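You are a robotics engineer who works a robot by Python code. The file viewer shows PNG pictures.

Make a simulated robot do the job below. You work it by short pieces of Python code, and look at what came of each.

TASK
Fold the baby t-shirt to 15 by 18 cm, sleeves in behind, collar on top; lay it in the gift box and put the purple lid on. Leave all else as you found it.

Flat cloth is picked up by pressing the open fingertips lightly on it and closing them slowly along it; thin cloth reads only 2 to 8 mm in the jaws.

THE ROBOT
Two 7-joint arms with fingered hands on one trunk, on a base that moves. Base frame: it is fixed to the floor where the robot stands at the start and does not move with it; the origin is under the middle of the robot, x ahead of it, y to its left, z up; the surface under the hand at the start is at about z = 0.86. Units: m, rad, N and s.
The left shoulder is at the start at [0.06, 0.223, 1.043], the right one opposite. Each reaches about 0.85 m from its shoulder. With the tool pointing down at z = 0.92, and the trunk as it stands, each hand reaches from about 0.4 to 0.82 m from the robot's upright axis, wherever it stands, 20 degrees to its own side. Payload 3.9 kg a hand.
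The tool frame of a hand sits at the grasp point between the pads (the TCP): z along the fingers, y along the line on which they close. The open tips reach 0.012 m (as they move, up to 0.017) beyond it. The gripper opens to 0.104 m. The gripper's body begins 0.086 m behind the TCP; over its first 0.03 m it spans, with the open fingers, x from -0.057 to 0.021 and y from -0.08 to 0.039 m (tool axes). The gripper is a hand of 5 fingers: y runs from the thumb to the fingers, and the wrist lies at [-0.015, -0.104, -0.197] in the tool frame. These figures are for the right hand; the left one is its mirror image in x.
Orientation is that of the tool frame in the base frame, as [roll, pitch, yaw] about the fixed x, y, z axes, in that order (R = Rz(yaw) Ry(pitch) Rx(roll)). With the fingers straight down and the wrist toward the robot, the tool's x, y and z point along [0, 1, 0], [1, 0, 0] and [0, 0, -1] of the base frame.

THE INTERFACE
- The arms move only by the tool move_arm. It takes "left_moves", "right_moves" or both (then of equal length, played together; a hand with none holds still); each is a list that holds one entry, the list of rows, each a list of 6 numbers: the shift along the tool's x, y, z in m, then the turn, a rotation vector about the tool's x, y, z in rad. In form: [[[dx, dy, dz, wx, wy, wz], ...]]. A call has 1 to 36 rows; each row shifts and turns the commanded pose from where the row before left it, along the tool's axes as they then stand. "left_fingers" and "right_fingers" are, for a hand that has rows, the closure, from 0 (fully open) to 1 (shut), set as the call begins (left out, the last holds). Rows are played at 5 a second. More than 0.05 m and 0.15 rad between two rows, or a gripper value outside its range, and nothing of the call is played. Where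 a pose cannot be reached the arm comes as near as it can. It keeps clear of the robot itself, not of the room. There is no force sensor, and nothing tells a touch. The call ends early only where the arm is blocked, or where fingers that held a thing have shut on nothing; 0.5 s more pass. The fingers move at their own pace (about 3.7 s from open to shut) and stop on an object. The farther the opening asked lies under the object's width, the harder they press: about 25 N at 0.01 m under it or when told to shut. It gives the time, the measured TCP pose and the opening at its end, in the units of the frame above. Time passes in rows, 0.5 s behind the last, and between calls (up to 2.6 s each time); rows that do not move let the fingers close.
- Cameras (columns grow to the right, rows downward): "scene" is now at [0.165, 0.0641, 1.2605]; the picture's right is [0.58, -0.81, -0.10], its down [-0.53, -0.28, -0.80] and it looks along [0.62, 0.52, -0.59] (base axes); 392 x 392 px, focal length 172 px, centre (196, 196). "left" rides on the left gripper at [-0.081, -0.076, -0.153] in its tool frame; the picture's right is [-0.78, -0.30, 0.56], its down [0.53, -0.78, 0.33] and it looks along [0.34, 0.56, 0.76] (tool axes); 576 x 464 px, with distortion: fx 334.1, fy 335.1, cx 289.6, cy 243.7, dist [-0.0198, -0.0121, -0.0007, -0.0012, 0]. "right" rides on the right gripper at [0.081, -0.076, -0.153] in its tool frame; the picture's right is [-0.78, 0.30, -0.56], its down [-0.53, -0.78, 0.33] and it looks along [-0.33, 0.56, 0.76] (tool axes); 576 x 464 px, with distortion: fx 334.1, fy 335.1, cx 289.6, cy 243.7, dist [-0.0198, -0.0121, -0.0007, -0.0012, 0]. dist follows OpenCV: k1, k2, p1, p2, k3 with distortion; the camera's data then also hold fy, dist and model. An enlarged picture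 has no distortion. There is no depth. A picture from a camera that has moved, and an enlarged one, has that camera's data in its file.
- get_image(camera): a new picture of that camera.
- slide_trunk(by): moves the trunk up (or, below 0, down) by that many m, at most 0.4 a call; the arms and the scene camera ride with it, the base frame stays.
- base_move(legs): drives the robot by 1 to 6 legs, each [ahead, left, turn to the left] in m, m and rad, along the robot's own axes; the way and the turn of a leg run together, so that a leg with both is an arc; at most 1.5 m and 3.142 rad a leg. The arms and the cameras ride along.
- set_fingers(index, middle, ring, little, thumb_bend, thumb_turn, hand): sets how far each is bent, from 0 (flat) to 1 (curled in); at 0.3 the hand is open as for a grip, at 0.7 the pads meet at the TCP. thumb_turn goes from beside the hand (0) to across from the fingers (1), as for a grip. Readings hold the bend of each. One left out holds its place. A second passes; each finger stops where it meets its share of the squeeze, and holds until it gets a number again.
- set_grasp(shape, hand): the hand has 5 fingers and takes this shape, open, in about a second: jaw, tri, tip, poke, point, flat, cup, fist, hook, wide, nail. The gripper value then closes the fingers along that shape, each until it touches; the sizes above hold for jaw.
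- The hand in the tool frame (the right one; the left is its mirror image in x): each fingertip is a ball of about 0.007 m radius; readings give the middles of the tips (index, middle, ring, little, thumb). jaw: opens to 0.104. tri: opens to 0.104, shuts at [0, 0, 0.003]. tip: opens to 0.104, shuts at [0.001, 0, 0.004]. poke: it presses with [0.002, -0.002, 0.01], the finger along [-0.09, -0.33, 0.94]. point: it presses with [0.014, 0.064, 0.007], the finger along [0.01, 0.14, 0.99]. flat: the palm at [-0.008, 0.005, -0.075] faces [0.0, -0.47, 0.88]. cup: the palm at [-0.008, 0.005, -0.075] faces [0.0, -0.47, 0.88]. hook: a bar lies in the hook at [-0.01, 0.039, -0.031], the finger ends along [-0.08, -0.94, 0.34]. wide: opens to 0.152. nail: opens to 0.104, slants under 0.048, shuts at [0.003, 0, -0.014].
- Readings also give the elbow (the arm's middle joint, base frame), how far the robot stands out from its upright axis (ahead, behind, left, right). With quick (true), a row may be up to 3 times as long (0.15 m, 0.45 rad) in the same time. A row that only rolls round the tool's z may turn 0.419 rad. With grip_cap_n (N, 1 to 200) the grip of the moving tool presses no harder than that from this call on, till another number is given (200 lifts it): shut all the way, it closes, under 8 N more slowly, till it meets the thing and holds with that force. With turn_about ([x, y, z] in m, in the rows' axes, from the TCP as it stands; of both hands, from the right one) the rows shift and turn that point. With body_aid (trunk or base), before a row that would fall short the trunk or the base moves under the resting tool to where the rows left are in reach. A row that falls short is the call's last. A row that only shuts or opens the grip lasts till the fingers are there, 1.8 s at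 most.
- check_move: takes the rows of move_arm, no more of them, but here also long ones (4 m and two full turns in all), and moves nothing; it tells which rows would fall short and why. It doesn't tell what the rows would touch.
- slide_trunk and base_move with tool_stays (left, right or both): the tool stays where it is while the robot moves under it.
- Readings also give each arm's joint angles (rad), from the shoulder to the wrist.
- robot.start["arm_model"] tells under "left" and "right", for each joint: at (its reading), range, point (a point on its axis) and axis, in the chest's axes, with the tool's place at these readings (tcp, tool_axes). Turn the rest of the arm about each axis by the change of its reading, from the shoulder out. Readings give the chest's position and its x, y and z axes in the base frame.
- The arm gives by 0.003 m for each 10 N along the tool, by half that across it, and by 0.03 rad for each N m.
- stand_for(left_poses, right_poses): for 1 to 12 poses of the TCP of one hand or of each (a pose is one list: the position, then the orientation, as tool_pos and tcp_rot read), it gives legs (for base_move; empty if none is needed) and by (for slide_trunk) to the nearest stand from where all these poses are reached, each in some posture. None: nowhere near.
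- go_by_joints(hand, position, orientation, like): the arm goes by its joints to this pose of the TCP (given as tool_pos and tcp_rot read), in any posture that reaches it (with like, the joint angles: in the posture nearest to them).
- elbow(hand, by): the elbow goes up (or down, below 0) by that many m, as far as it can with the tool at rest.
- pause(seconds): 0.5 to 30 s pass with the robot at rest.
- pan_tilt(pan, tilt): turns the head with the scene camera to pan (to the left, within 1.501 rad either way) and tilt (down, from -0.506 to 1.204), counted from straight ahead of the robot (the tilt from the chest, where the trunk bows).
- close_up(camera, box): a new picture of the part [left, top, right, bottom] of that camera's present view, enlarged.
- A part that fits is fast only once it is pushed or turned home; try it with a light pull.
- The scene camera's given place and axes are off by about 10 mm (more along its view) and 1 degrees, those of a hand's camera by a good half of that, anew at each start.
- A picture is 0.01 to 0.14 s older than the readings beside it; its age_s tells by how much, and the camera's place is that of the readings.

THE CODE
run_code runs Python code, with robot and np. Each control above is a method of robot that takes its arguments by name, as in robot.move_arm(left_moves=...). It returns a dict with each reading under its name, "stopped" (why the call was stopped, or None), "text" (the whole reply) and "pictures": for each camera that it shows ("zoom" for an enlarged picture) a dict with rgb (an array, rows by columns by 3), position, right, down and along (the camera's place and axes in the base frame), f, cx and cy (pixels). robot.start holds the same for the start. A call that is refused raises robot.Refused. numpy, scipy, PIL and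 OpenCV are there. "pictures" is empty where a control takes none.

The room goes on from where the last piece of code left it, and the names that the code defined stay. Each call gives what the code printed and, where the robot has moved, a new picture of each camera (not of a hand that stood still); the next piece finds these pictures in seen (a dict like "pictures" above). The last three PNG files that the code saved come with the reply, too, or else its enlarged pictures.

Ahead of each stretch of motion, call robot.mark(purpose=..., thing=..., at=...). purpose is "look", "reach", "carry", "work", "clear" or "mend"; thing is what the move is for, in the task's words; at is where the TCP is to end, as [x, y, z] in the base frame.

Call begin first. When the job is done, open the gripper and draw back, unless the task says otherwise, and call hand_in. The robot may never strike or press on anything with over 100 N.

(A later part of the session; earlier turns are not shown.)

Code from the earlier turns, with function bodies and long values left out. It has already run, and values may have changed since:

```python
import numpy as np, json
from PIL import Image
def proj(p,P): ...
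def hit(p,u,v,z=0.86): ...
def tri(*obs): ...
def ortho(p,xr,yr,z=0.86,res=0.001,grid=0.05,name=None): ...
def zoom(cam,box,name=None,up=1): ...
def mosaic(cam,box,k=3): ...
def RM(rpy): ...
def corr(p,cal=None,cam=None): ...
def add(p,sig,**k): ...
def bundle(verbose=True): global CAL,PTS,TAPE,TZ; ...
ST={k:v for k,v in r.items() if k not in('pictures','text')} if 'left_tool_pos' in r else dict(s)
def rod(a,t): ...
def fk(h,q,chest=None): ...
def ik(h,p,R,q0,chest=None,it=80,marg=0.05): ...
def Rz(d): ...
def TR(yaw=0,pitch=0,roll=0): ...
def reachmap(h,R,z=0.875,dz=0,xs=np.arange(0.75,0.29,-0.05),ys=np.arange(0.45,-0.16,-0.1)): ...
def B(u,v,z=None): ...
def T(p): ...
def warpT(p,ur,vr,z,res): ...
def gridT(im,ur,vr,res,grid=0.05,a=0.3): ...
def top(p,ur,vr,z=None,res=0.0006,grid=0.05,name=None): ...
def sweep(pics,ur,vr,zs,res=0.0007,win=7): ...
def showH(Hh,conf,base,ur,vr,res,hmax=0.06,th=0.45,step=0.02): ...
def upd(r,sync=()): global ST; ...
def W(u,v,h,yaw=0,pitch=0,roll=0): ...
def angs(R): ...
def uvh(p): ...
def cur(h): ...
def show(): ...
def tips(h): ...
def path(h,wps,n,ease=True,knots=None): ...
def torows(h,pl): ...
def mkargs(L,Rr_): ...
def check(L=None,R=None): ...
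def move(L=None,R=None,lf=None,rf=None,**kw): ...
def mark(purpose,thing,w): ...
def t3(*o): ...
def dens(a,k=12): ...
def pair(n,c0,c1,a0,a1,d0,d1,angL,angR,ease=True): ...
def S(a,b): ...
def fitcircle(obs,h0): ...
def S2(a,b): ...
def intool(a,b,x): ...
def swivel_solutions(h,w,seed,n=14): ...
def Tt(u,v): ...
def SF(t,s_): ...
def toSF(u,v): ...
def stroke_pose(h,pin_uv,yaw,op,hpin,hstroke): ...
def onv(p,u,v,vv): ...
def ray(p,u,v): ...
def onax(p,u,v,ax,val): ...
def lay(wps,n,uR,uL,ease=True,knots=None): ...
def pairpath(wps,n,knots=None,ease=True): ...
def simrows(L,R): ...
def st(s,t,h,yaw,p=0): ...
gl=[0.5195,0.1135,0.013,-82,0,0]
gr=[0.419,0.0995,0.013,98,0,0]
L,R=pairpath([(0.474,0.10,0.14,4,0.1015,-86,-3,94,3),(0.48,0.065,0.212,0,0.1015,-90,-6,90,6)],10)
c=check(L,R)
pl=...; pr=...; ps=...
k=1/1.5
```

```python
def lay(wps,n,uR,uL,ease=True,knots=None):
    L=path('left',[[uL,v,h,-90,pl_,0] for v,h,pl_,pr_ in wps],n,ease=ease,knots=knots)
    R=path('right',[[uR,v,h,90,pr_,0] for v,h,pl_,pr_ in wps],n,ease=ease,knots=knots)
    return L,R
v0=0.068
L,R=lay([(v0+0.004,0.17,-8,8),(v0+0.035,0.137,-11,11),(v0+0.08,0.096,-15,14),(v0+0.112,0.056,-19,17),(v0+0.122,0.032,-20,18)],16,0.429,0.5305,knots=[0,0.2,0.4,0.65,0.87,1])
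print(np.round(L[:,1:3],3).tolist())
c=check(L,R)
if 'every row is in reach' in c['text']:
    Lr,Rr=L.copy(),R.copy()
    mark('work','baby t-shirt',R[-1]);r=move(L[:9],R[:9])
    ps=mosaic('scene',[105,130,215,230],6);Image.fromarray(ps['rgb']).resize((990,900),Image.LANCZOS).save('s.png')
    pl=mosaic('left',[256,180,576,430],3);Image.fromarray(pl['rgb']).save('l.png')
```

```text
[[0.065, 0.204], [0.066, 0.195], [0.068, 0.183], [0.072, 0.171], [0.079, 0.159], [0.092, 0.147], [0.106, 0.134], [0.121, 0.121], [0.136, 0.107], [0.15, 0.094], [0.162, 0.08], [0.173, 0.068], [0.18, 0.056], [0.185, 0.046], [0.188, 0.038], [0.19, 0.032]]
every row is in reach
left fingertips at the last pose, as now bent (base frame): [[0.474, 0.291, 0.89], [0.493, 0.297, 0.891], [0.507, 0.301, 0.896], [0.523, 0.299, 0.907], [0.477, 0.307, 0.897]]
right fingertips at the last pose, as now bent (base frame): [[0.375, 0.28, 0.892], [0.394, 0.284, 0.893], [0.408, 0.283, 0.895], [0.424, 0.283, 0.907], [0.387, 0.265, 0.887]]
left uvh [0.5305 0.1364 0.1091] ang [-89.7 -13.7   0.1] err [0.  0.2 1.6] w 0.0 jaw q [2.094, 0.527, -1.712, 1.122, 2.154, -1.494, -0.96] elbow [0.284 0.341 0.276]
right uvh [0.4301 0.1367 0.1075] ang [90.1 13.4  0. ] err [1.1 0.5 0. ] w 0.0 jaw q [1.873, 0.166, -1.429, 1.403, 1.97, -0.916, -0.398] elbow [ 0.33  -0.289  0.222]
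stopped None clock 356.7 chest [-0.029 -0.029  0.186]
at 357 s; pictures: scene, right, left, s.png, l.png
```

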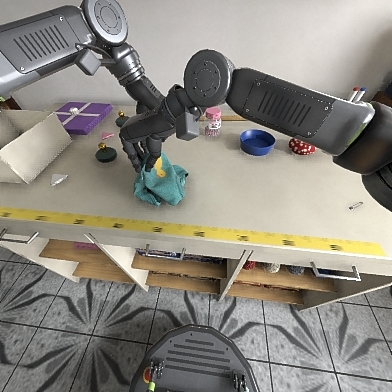

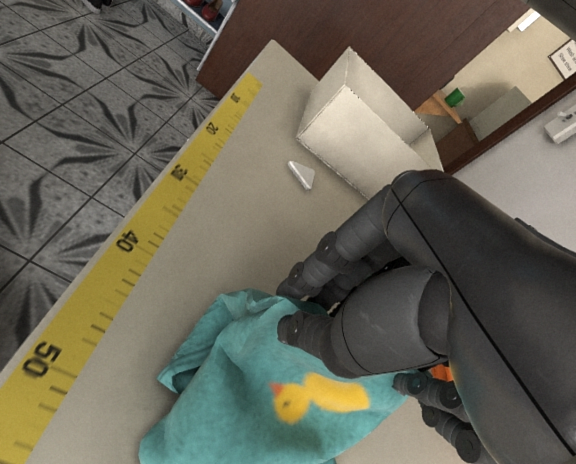

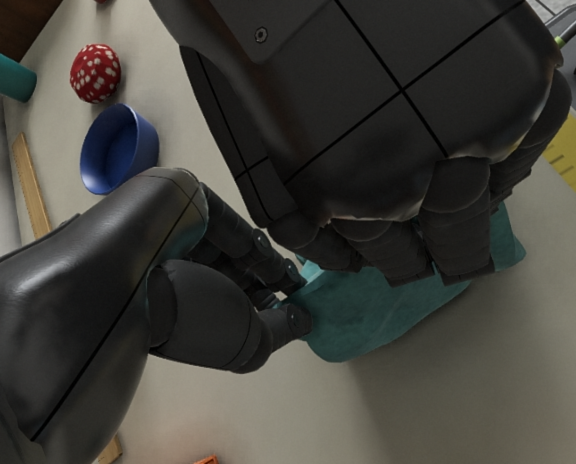

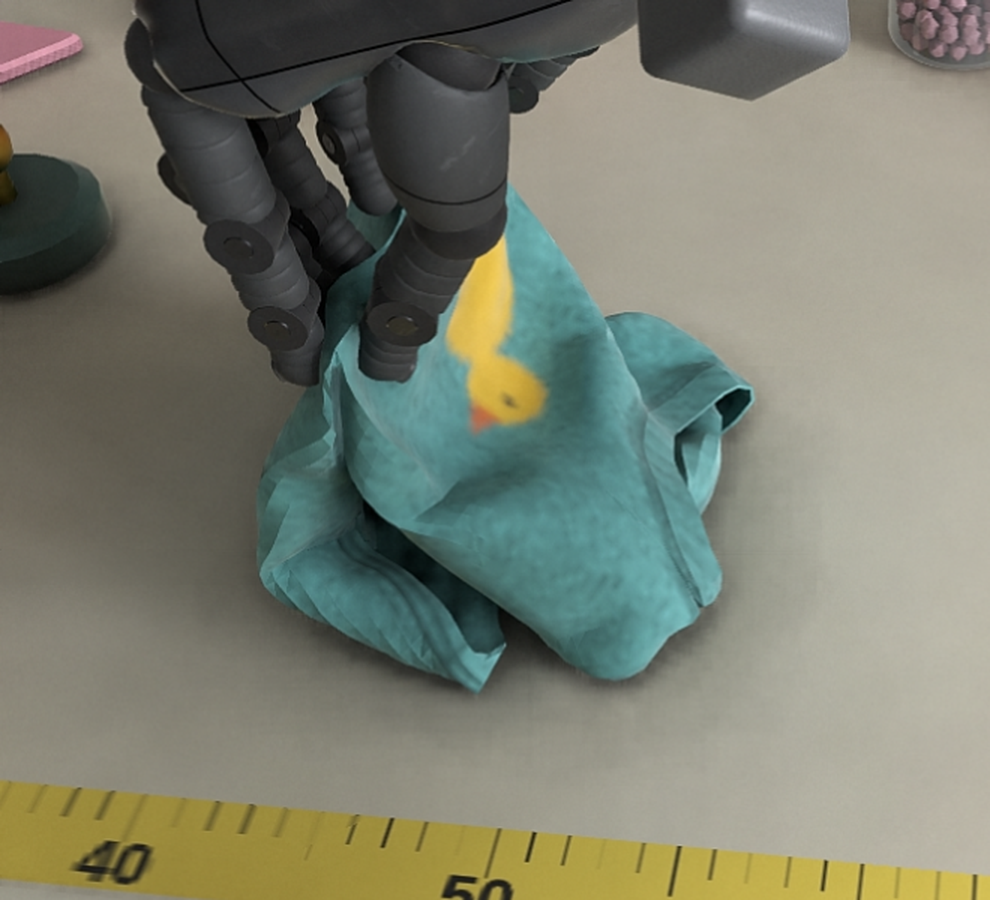

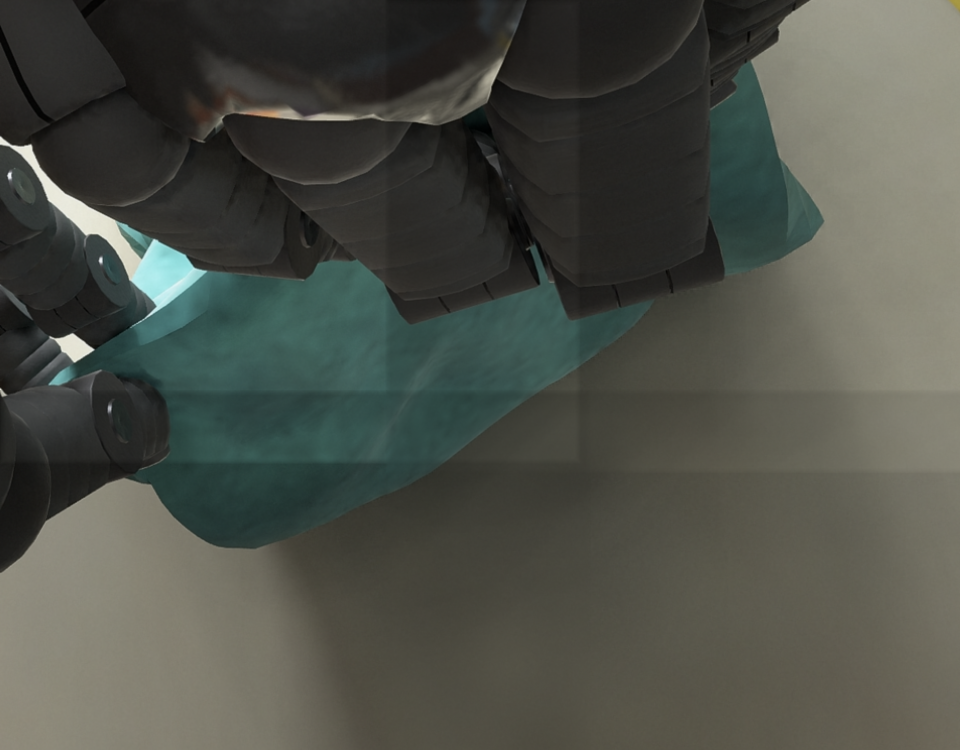

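```python
r=move(Lr[9:],Rr[9:])
ps=mosaic('scene',[95,130,215,230],6);Image.fromarray(ps['rgb']).resize((1080,900),Image.LANCZOS).save('s.png')
pr=mosaic('right',[0,200,460,464],3);pl=mosaic('left',[200,160,576,430],3)
ims=[top(p,(0.36,0.61),(0.0,0.25),z=TZ+0.012,res=0.0005,grid=0.05) for p in (ps,pr,pl)]
Image.fromarray(np.hstack(ims)).save('t3.png')
```

```text
left uvh [0.5297 0.1899 0.0342] ang [-89.6 -20.1   0.3] err [-0.8 -0.1  2.2] w 0.0 jaw q [1.998, 0.62, -1.766, 1.215, 2.021, -1.431, -1.004] elbow [0.276 0.367 0.246]
right uvh [0.4308 0.1902 0.0329] ang [90.1 18.1  0.1] err [1.8 0.2 0.9] w 0.0 jaw q [1.712, 0.061, -1.491, 1.332, 1.894, -0.735, -0.464] elbow [ 0.335 -0.254  0.171]
stopped None clock 358.7 chest [-0.03  -0.029  0.187]
at 359 s; pictures: scene, right, left, s.png, t3.png
```

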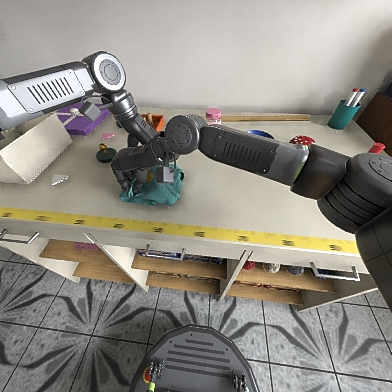

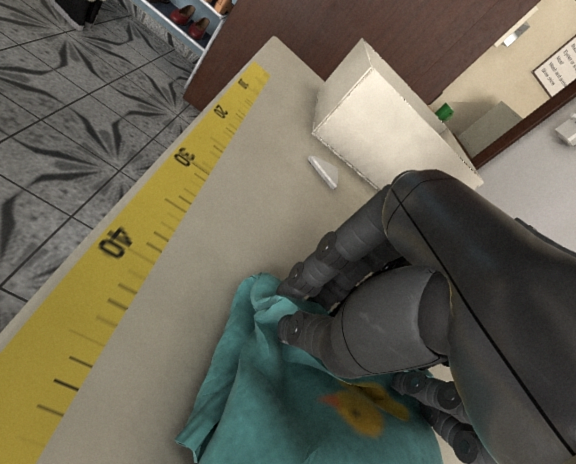

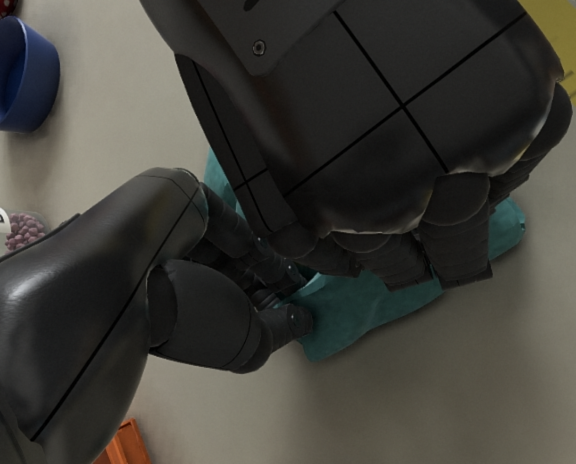

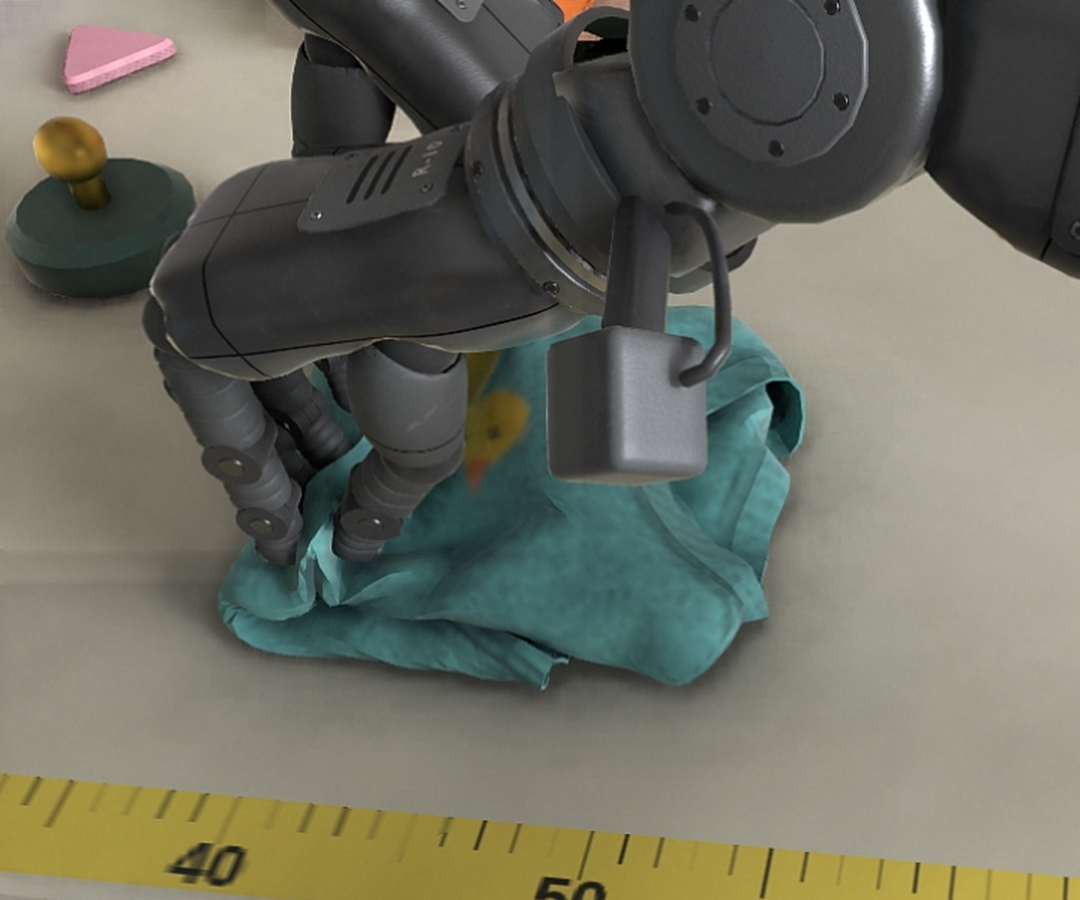

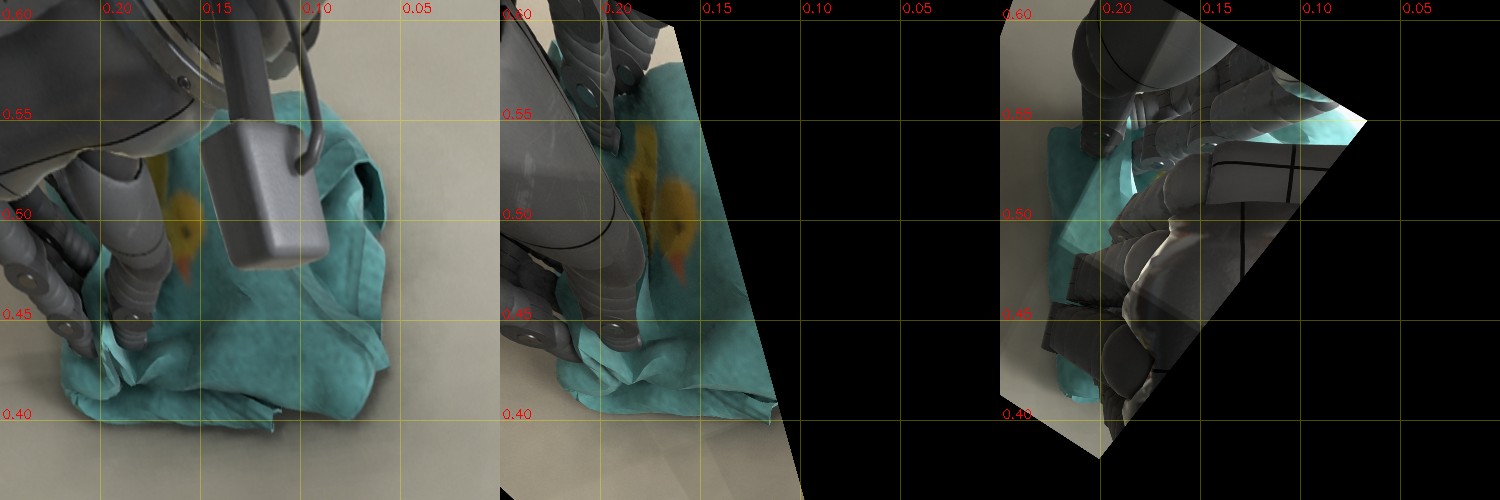

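```python
zs=zoom('scene',[150,160,200,210],'zs.png',2.5)
Image.fromarray(pl['rgb']).save('l.png')
k=1/1.5
for q in [(805,420),(767,617),(690,684),(545,688),(220,600),(690,307)]:
    print(q,[onax(ps,q[0]*k,q[1]*k,2,h).round(3).tolist()[:2] for h in(0.004,0.012,0.025)])
```

```text
(805, 420) [[0.52, 0.059], [0.511, 0.057], [0.498, 0.055]]
(767, 617) [[0.434, 0.057], [0.427, 0.056], [0.417, 0.053]]
(690, 684) [[0.406, 0.075], [0.401, 0.073], [0.391, 0.07]]
(545, 688) [[0.4, 0.117], [0.395, 0.114], [0.386, 0.109]]
(220, 600) [[0.422, 0.224], [0.416, 0.218], [0.406, 0.209]]
(690, 307) [[0.573, 0.11], [0.564, 0.107], [0.548, 0.102]]
at 359 s; pictures: zs.png, l.png
```

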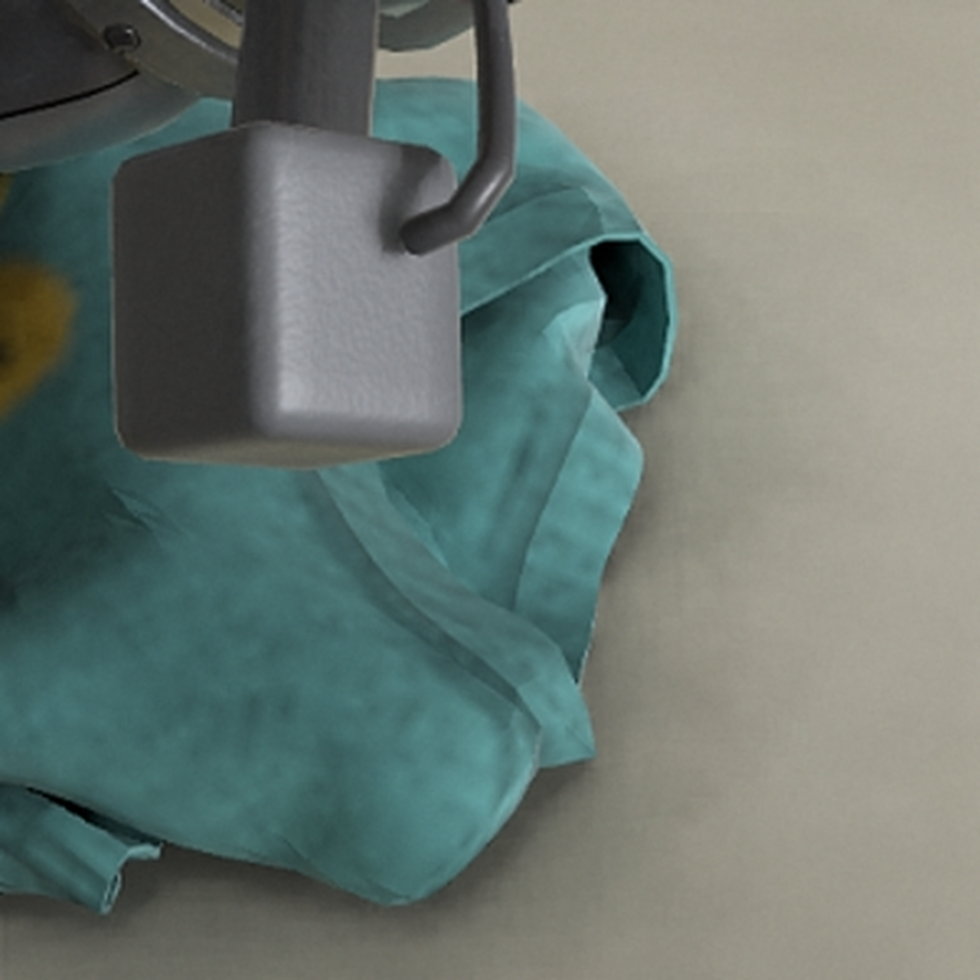

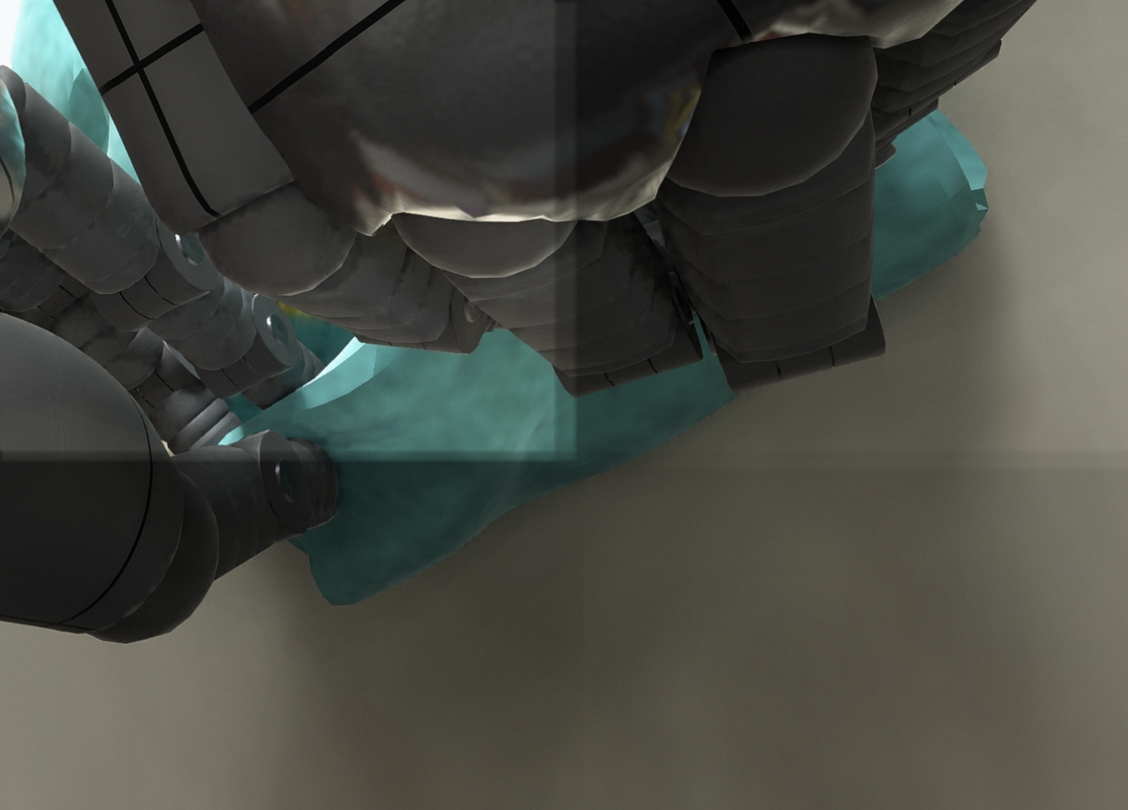

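```python
zs=mosaic('scene',[0,90,120,190],6);Image.fromarray(zs['rgb']).resize((1200,1000),Image.LANCZOS).save('zs.png')
def shifted(A,du,dv):
    A=np.array(A,float).copy();A[:,0]-=du;A[:,1]-=dv;return A
v0=0.541
wp=[(0.562,0.30,14,20),(0.558,0.25,6,14),(v0,0.20,-3,9),(v0+0.004,0.17,-8,9),(v0+0.037,0.137,-11,11),(v0+0.086,0.096,-15,14),(v0+0.12,0.058,-19,17),(v0+0.13,0.034,-20,18)]
Lb=np.array([[0.607,v,h,-90,a,0] for v,h,a,b in wp]);Rb=np.array([[0.5055,v,h,90,b,0] for v,h,a,b in wp])
import io,contextlib
for vb in(0.45,0.50,0.55,0.60):
    du,dv=0.085,vb+0.03
    L=np.vstack([[[0.528,0.17,0.12,-90,-12,0],[0.524,0.10,0.22,-90,2,0]],shifted(Lb,du,dv)]);R=np.vstack([[[0.427,0.17,0.12,90,16,0],[0.423,0.10,0.22,90,16,0]],shifted(Rb,du,dv)])
    with contextlib.redirect_stdout(io.StringIO()):a=mkargs(L,R)
    print(vb,robot.check_move(**a)['text'].split('\n')[0][:200])
    for h,A in(('left',L),('right',R)):
        q=np.array(ST[h+'_joint angles']);out=[]
        for w in A:
            q,e=ik(h,*W(*w),q);out.append(q)
        out=np.array(out);print('  ',h,'min',out.min(0).round(2),'max',out.max(0).round(2),'elbow',(uvh(fk(h,q)[2][3])+[du,dv,0]).round(2))
print(ST['robot x, y, heading'],uvh([*ST['robot x, y, heading'][:2],TZ]),ST['stands out'])
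```

```text
0.45 every row is in reach
   left min [ 2.01  0.41 -1.79  0.75  2.04 -1.63 -1.02] max [ 2.2   0.65 -1.45  1.26  2.45 -1.42 -0.87] elbow [0.36 0.85 0.25]
   right min [ 1.72  0.06 -1.5   1.27  1.85 -1.16 -0.41] max [ 2.1   0.3  -1.21  1.48  2.18 -0.72 -0.36] elbow [0.42 0.22 0.17]
0.5 every row is in reach
   left min [ 2.02  0.3  -1.8   0.76  2.05 -1.58 -1.02] max [ 2.2   0.6  -1.45  1.26  2.45 -1.37 -0.83] elbow [0.37 0.88 0.25]
   right min [ 1.7   0.08 -1.47  1.34  1.85 -1.21 -0.42] max [ 2.08  0.43 -1.19  1.57  2.21 -0.74 -0.38] elbow [0.42 0.23 0.17]
0.55 every row is in reach
   left min [ 2.03  0.17 -1.82  0.73  2.07 -1.58 -1.02] max [ 2.2   0.6  -1.45  1.23  2.44 -1.34 -0.79] elbow [0.39 0.89 0.26]
   right min [ 1.67  0.08 -1.44  1.34  1.87 -1.26 -0.47] max [ 2.06  0.56 -1.16  1.64  2.25 -0.78 -0.38] elbow [0.41 0.23 0.16]
0.6 every row is in reach
   left min [ 2.03  0.03 -1.83  0.65  2.09 -1.58 -1.02] max [ 2.21  0.6  -1.45  1.18  2.43 -1.31 -0.77] elbow [0.4  0.91 0.26]
   right min [ 1.64  0.08 -1.42  1.34  1.91 -1.33 -0.53] max [ 2.05  0.68 -1.13  1.7   2.29 -0.82 -0.38] elbow [0.39 0.24 0.15]
[-0.0465, -0.0429, 0.211] [-0.05437413 -0.03234368  0.        ] [0.65, 0.42, 0.47, 0.28]
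at 359 s; pictures: scene, zs.png
```

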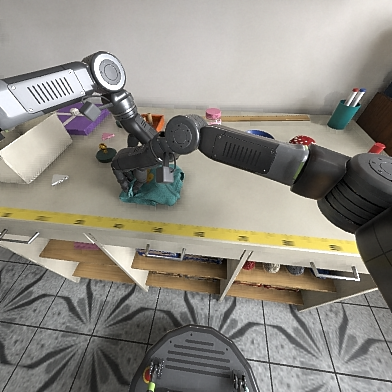

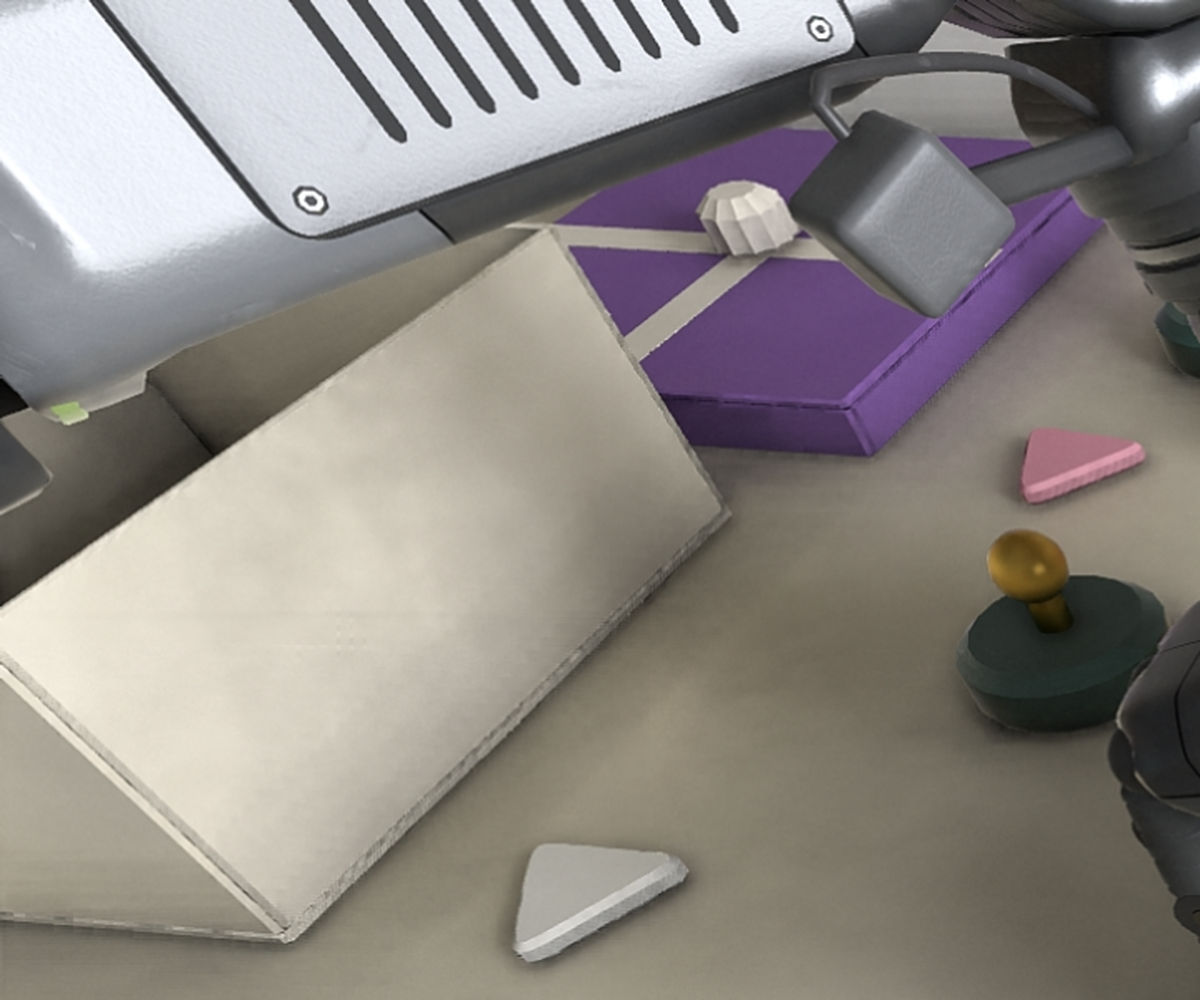

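```python
k=0.6
c0=onax(zs,870*k,455*k,2,0);print('corner',c0,'top',onax(zs,848*k,405*k,0,c0[0]),onax(zs,848*k,405*k,1,c0[1]))
for h in(0.025,0.028,0.031):print(h,'ribbon cross',onax(zs,757*k,243*k,2,h),'far-left top',onax(zs,782*k,128*k,2,h),'ribbon right end',onax(zs,995*k,257*k,2,h))
for vb in(0.45,0.50,0.55):
  for ub in(0.03,):
    du,dv=ub+0.0544,vb+0.0323
    for h in('left','right'):
      for yaw,pit in[(0,0),(0,10),(0,20),(0,30)]:
        yw=yaw+(-10 if h=='left' else 15)
        q0=np.array([1.8,0.2,-1.6,0.8,1.3,-1.2,1.0])
        q,e=ik(h,*W(0.835-du,0.59-dv,0.042,yw,pit,0),q0,marg=0.08)
        P=fk(h,q)[2]
        print(vb,h,pit,'err %.3f'%e,q.round(2),'elbow',(uvh(P[3])+[du,dv,0]).round(2),'wrist',(uvh(P[5])+[du,dv,0]).round(2))
```

```text
corner [0.7139 0.4791 0.    ] top [0.7139 0.4771 0.0212] [0.7162 0.4791 0.0198]
0.025 ribbon cross [0.8313 0.582  0.025 ] far-left top [0.9456 0.6374 0.025 ] ribbon right end [0.8297 0.4732 0.025 ]
0.028 ribbon cross [0.8253 0.5767 0.028 ] far-left top [0.9386 0.6315 0.028 ] ribbon right end [0.8236 0.4689 0.028 ]
0.031 ribbon cross [0.8192 0.5714 0.031 ] far-left top [0.9315 0.6257 0.031 ] ribbon right end [0.8176 0.4645 0.031 ]
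0.45 left 0 err 0.012 [ 1.83  0.   -1.46  0.17  1.47 -1.   -0.01] elbow [0.42 0.65 0.21] wrist [0.72 0.62 0.24]
0.45 left 10 err 0.000 [ 1.8   0.23 -1.53  0.63  1.33 -0.84  0.31] elbow [0.42 0.73 0.2 ] wrist [0.7  0.63 0.22]
0.45 left 20 err 0.000 [ 1.8   0.37 -1.63  0.92  1.11 -0.67  0.63] elbow [0.41 0.77 0.19] wrist [0.67 0.63 0.19]
0.45 left 30 err 0.000 [ 1.78  0.46 -1.69  1.09  0.73 -0.54  1.03] elbow [0.4  0.8  0.19] wrist [0.65 0.64 0.16]
0.45 right 0 err 0.105 [ 1.84 -0.27 -1.7   0.36  1.42 -0.89  0.51] elbow [0.4  0.33 0.2 ] wrist [0.66 0.5  0.21]
0.45 right 10 err 0.051 [ 1.79 -0.32 -1.57  0.29  1.23 -0.76  0.5 ] elbow [0.4  0.35 0.19] wrist [0.66 0.51 0.2 ]
0.45 right 20 err 0.028 [ 1.76 -0.32 -1.57  0.32  1.05 -0.64  0.64] elbow [0.4  0.35 0.18] wrist [0.65 0.51 0.18]
0.45 right 30 err 0.009 [ 1.71 -0.32 -1.57  0.34  0.76 -0.53  0.87] elbow [0.4  0.35 0.17] wrist [0.65 0.52 0.16]
0.5 left 0 err 0.017 [ 1.83 -0.06 -1.49  0.19  1.45 -0.99  0.1 ] elbow [0.42 0.68 0.21] wrist [0.71 0.63 0.23]
0.5 left 10 err 0.000 [ 1.81  0.11 -1.54  0.55  1.31 -0.85  0.36] elbow [0.42 0.74 0.2 ] wrist [0.7  0.63 0.22]
0.5 left 20 err 0.000 [ 1.8   0.26 -1.65  0.88  1.06 -0.69  0.72] elbow [0.41 0.79 0.2 ] wrist [0.67 0.63 0.19]
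0.5 left 30 err 0.000 [ 1.79  0.35 -1.71  1.06  0.68 -0.59  1.12] elbow [0.41 0.82 0.19] wrist [0.65 0.64 0.16]
0.5 right 0 err 0.061 [ 1.84 -0.22 -1.68  0.36  1.45 -0.91  0.42] elbow [0.41 0.37 0.21] wrist [0.67 0.52 0.22]
0.5 right 10 err 0.038 [ 1.8  -0.32 -1.6   0.18  1.36 -0.77  0.35] elbow [0.4 0.4 0.2] wrist [0.67 0.53 0.21]
0.5 right 20 err 0.006 [ 1.77 -0.32 -1.57  0.18  1.22 -0.62  0.42] elbow [0.4  0.4  0.19] wrist [0.67 0.53 0.19]
0.5 right 30 err 0.000 [ 1.77 -0.14 -1.74  0.58  0.82 -0.54  1.01] elbow [0.42 0.34 0.18] wrist [0.66 0.53 0.16]
0.55 left 0 err 0.025 [ 1.83 -0.25 -1.47  0.11  1.45 -0.97  0.05] elbow [0.41 0.67 0.21] wrist [0.69 0.58 0.23]
0.55 left 10 err 0.000 [ 1.81 -0.06 -1.53  0.37  1.31 -0.84  0.34] elbow [0.42 0.73 0.2 ] wrist [0.7  0.63 0.22]
0.55 left 20 err 0.000 [ 1.8   0.14 -1.66  0.79  1.04 -0.71  0.77] elbow [0.42 0.8  0.2 ] wrist [0.67 0.63 0.19]
0.55 left 30 err 0.000 [ 1.79  0.23 -1.74  0.98  0.67 -0.63  1.17] elbow [0.42 0.83 0.19] wrist [0.65 0.64 0.16]
0.55 right 0 err 0.068 [ 1.83 -0.2  -1.57  0.26  1.44 -0.93  0.26] elbow [0.41 0.41 0.2 ] wrist [0.69 0.53 0.23]
0.55 right 10 err 0.015 [ 1.8  -0.25 -1.53  0.18  1.38 -0.79  0.23] elbow [0.41 0.43 0.2 ] wrist [0.69 0.53 0.21]
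0.55 right 20 err 0.000 [ 1.78 -0.09 -1.61  0.51  1.15 -0.66  0.57] elbow [0.42 0.38 0.19] wrist [0.68 0.53 0.19]
0.55 right 30 err 0.000 [ 1.78  0.04 -1.73  0.79  0.76 -0.56  1.06] elbow [0.42 0.34 0.19] wrist [0.66 0.53 0.16]
at 359 s; pictures: none, as the robot has not moved
```

```python
du,dv=0.0844,0.5123
L=path('left',[[0.528,0.16,0.12,-90,-12,0],[0.525,0.10,0.22,-90,2,0],[0.607-du,0.562-dv,0.31,-90,14,0]],13)
R=path('right',[[0.4265,0.16,0.12,90,16,0],[0.4235,0.10,0.22,90,17,0],[0.5055-du,0.562-dv,0.31,90,20,0]],13)
c=check(L,R)
if 'every row is in reach' in c['text']:
    mark('carry','baby t-shirt',[0.5055,0.671,0.034]);r=move(L,R)
    r=robot.base_move(legs=[[du,dv,0.0]]);print(r['text'][:300]);upd(r,sync=('left','right'));show()
    print(uvh([*ST['robot x, y, heading'][:2],TZ]),ST['robot x, y, heading'],cur('left'),cur('right'))
    ps=mosaic('scene',[60,60,300,260],5);Image.fromarray(ps['rgb']).save('s.png')
```

```text
every row is in reach
left fingertips at the last pose, as now bent (base frame): [[0.496, 0.149, 1.17], [0.515, 0.155, 1.171], [0.528, 0.162, 1.174], [0.542, 0.166, 1.186], [0.498, 0.166, 1.168]]
right fingertips at the last pose, as now bent (base frame): [[0.396, 0.141, 1.17], [0.415, 0.146, 1.17], [0.43, 0.144, 1.173], [0.445, 0.142, 1.185], [0.408, 0.126, 1.165]]
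left uvh [0.5223 0.0489 0.3122] ang [-89.8  13.7   0.1] err [-0.3 -0.8  2.2] w 0.0 jaw q [2.225, 0.335, -1.44, 0.689, 2.442, -1.621, -0.92] elbow [0.286 0.282 0.328]
right uvh [0.4222 0.049  0.3109] ang [90.  20.2 -0.1] err [ 1.1 -0.7  0.9] w 0.0 jaw q [2.103, 0.311, -1.182, 1.283, 2.206, -1.211, -0.422] elbow [ 0.302 -0.336  0.298]
stopped None clock 362.5 chest [-0.03  -0.03   0.187]
clock: 366.3
left_tool_pos: [0.4788, 0.671, 1.174]
left_tcp_rot: [2.897, -0.002, 0.208]
left_gripper_width: 0.0
left_shape: jaw
left_bend: [0.66, 0.7, 0.72, 0.72, 0.69, 1.0]
left_fingertips: [[-0.0052, 0.0062, 0.0042], [0.0139, 0.0038, 0.0043], [0.0284, -0.0005, 0.0007], [0.0427, 0.0027, -0.0114], [
left uvh [0.6073 0.5573 0.3117] ang [-90.1  14.    0.1] err [0. 0. 0.] w 0.0 jaw q [2.222, 0.342, -1.436, 0.703, 2.443, -1.614, -0.918] elbow [0.372 0.792 0.327]
right uvh [0.5079 0.5577 0.3107] ang [89.9 20.2 -0.1] err [0. 0. 0.] w 0.0 jaw q [2.103, 0.311, -1.182, 1.283, 2.206, -1.211, -0.422] elbow [0.386 0.173 0.298]
stopped None clock 366.3 chest [0.055 0.48  0.187]
[0.02904454 0.47681732 0.        ] [-0.0703, 0.4725, 0.204] [  0.60734348   0.55733682   0.311743   -90.05941221  14.01409815
   0.11810688] [ 0.50787169  0.55773914  0.310743   89.87342403 20.20202877 -0.12210327]
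at 368 s; pictures: scene, right, left, s.png
```

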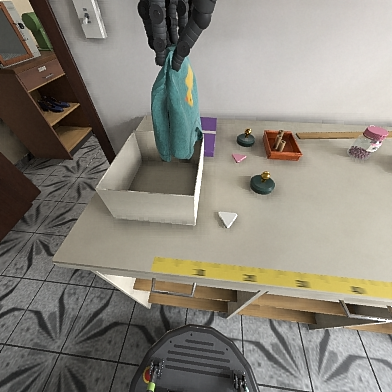

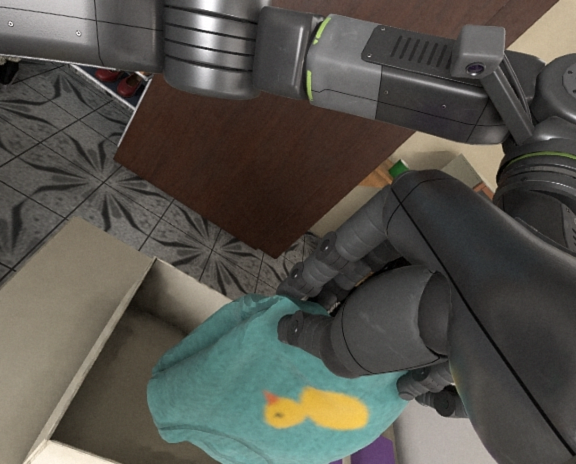

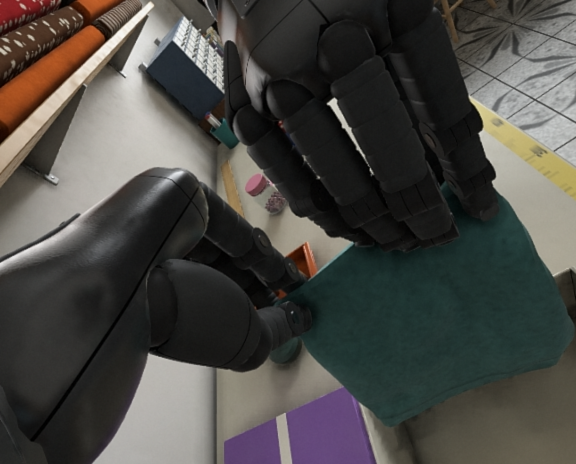

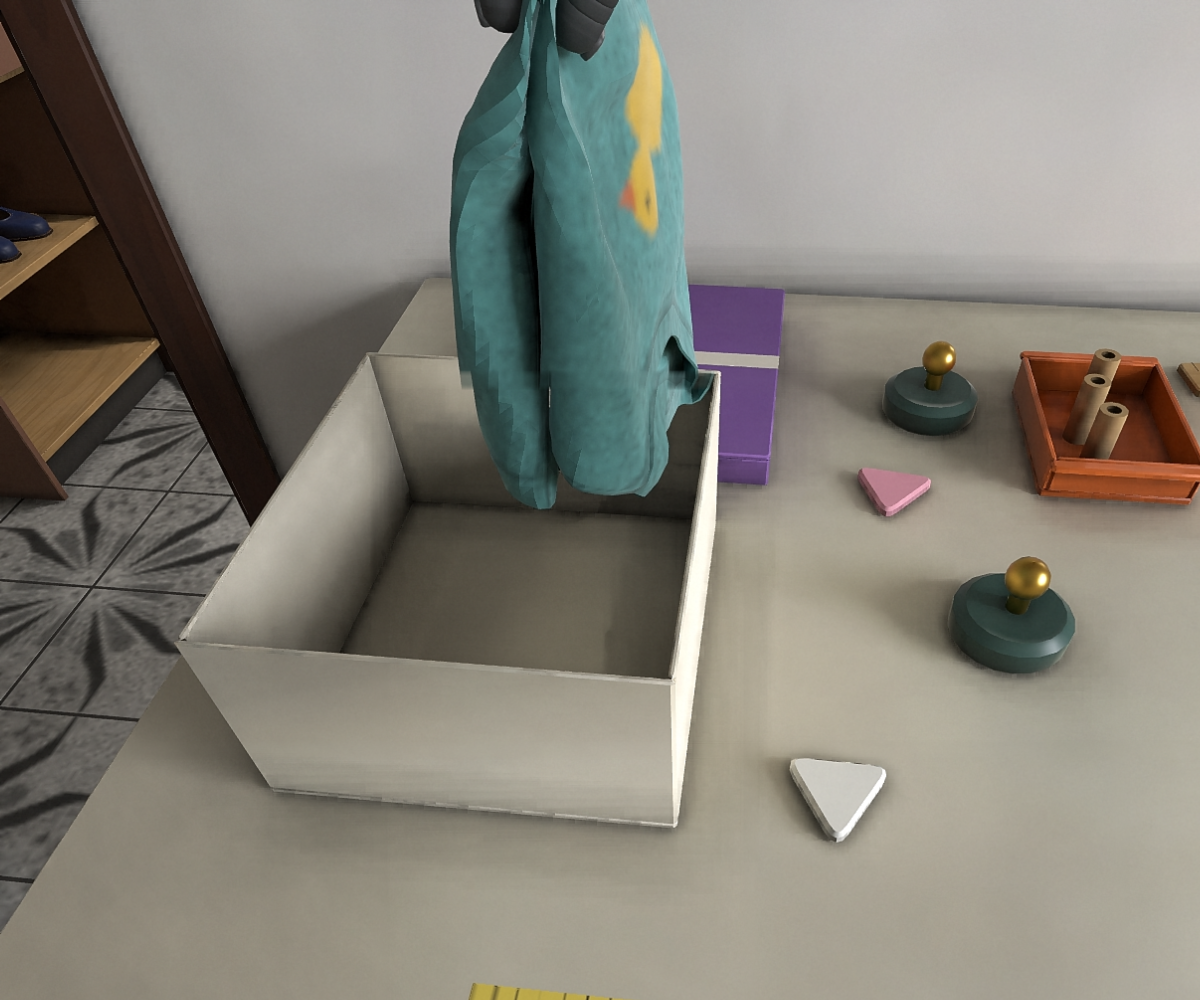

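```python
ps=mosaic('scene',[90,40,220,235],6);Image.fromarray(ps['rgb']).save('s.png')
pr=mosaic('right',[0,230,430,464],3);Image.fromarray(pr['rgb']).save('r.png')
pl=mosaic('left',[280,180,576,464],3);Image.fromarray(pl['rgb']).save('l.png')
```

```text
at 368 s; pictures: s.png, r.png, l.png
```

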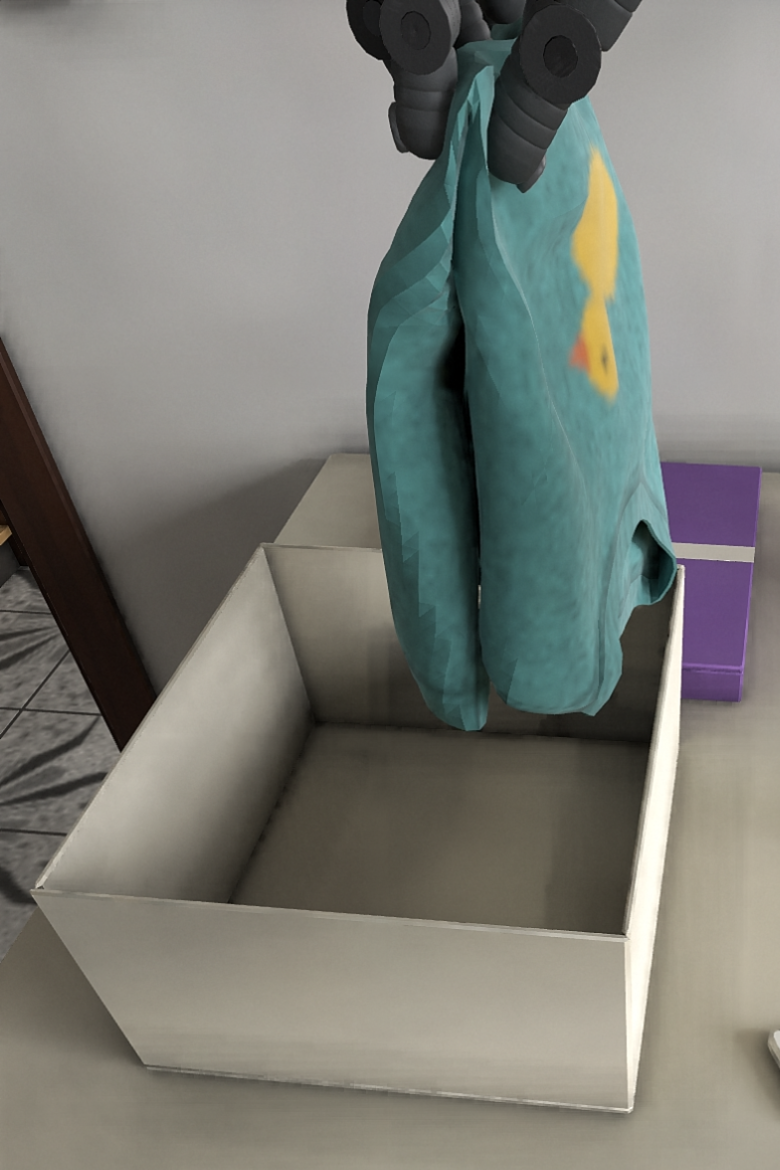

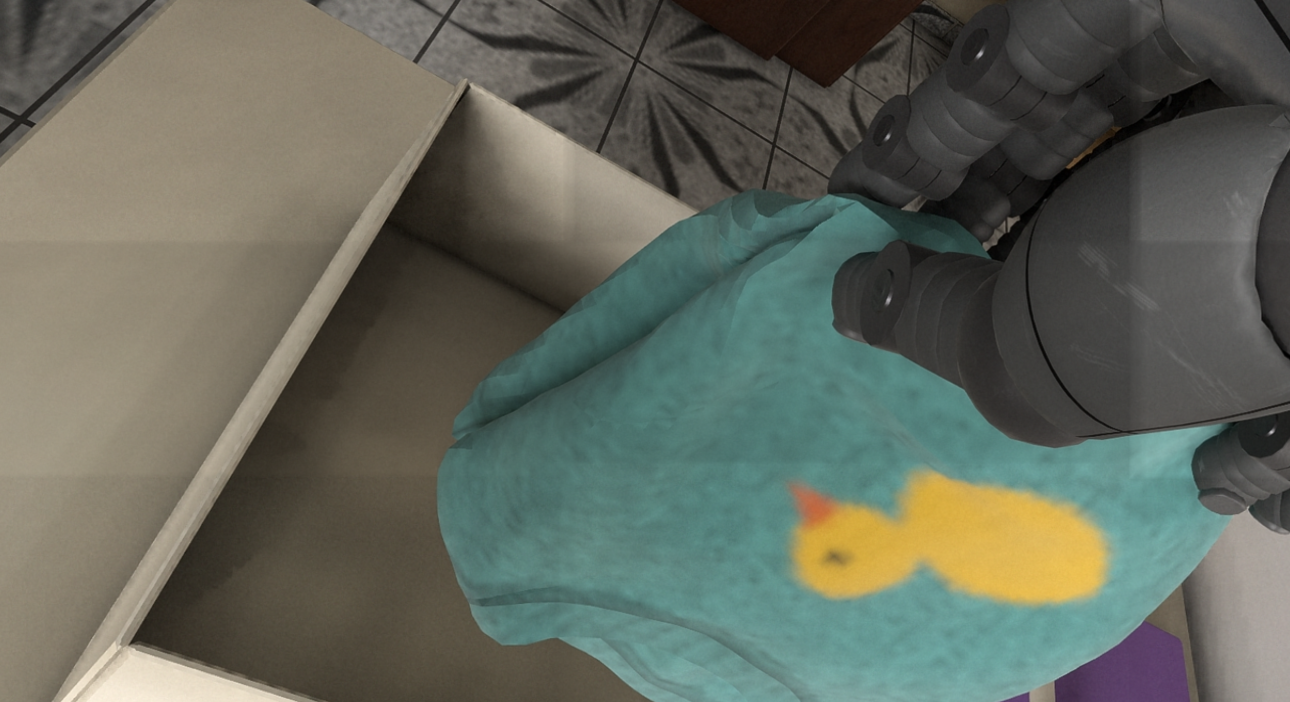

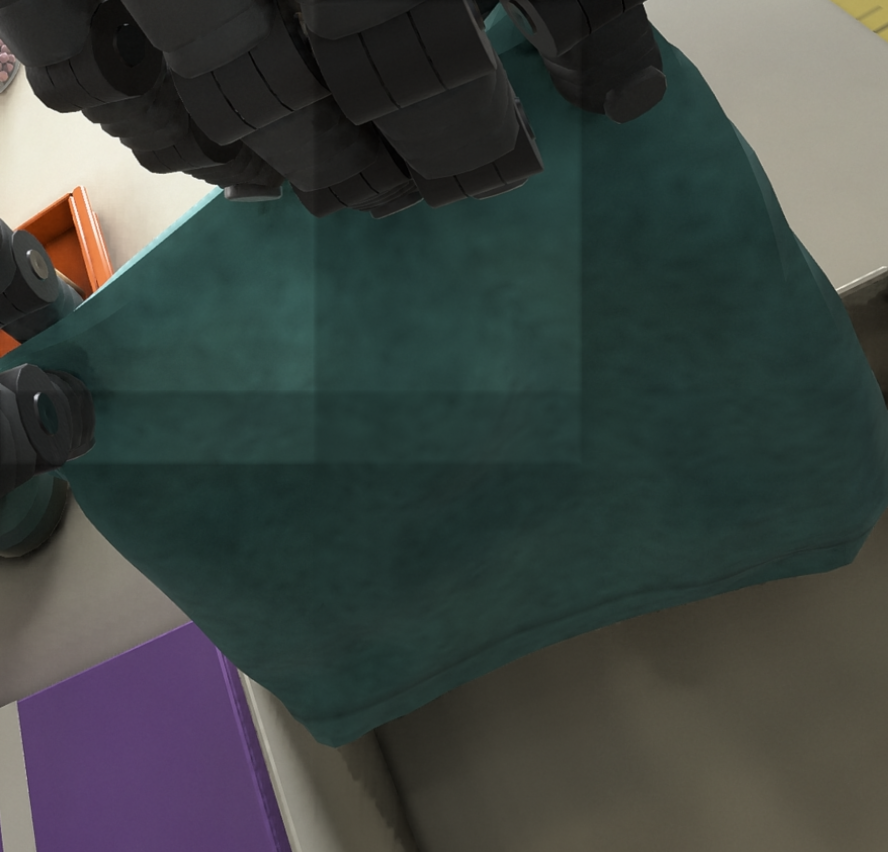

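```python
print('NL top',t3((ps,32,891),(pr,463,79)),'NR top',t3((ps,627,937),(pr,120,645)))
for h in(0.103,0.105,0.107):
    print(h,[onax(ps,*q,2,h)[:2].tolist() for q in [(32,891),(629,938),(684,566),(261,544)]])
print('bottom',onax(ps,145,1068,2,0),onax(ps,632,1112,2,0),'floor FL',onax(ps,315,722,2,0.002),onax(pr,385,222,2,0.002))
print('collar near tip',t3((ps,594,714),(pr,502,644)),'hem near',t3((ps,472,731),(pr,453,432)),t3((ps,472,731),(pl,853,563)))
print('far collar tip',[onax(ps,678,575,0,uu).tolist() for uu in(0.59,0.6,0.61)])
print('hem far',[onax(pl,333,746,1,vv).tolist() for vv in(0.58,0.59,0.6)])
print('lid',onax(ps,742,701,2,0),onax(ps,743,667,2,0.021),onax(ps,761,467,2,0.021))
```

```text
NL top (array([0.4447, 0.7189, 0.107 ]), [0.0, 0.0]) NR top (array([0.446 , 0.5159, 0.1067]), [0.0, 0.0])
0.103 [[0.4481, 0.7225], [0.4487, 0.5156], [0.6799, 0.5158], [0.6791, 0.7225]]
0.105 [[0.4464, 0.7207], [0.447, 0.5154], [0.6764, 0.5156], [0.6756, 0.7207]]
0.107 [[0.4448, 0.7189], [0.4453, 0.5152], [0.673, 0.5154], [0.6722, 0.7189]]
bottom [0.4429 0.7192 0.    ] [0.4437 0.5149 0.    ] floor FL [0.6705 0.7178 0.002 ] [0.4546 0.7173 0.002 ]
collar near tip (array([0.5262, 0.5356, 0.1324]), [0.0013, 0.0013]) hem near (array([0.4868, 0.5696, 0.1537]), [0.0005, 0.0005]) (array([0.5068, 0.5826, 0.1341]), [0.0061, 0.0061])
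far collar tip [[0.59, 0.5124, 0.1514], [0.6, 0.5131, 0.1455], [0.61, 0.5138, 0.1396]]
hem far [[0.6448, 0.58, 0.1242], [0.6316, 0.59, 0.1599], [0.6185, 0.6, 0.1957]]
lid [0.7165 0.4824 0.    ] [0.7192 0.4835 0.021 ] [0.9561 0.4809 0.021 ]
at 368 s; pictures: none, as the robot has not moved
```

```python
zs=mosaic('scene',[125,0,225,75],6);Image.fromarray(zs['rgb']).resize((1200,900),Image.LANCZOS).save('zs.png')
pl2=mosaic('left',[280,0,576,260],3);Image.fromarray(pl2['rgb']).save('l.png')
```

```text
at 368 s; pictures: zs.png, l.png
```

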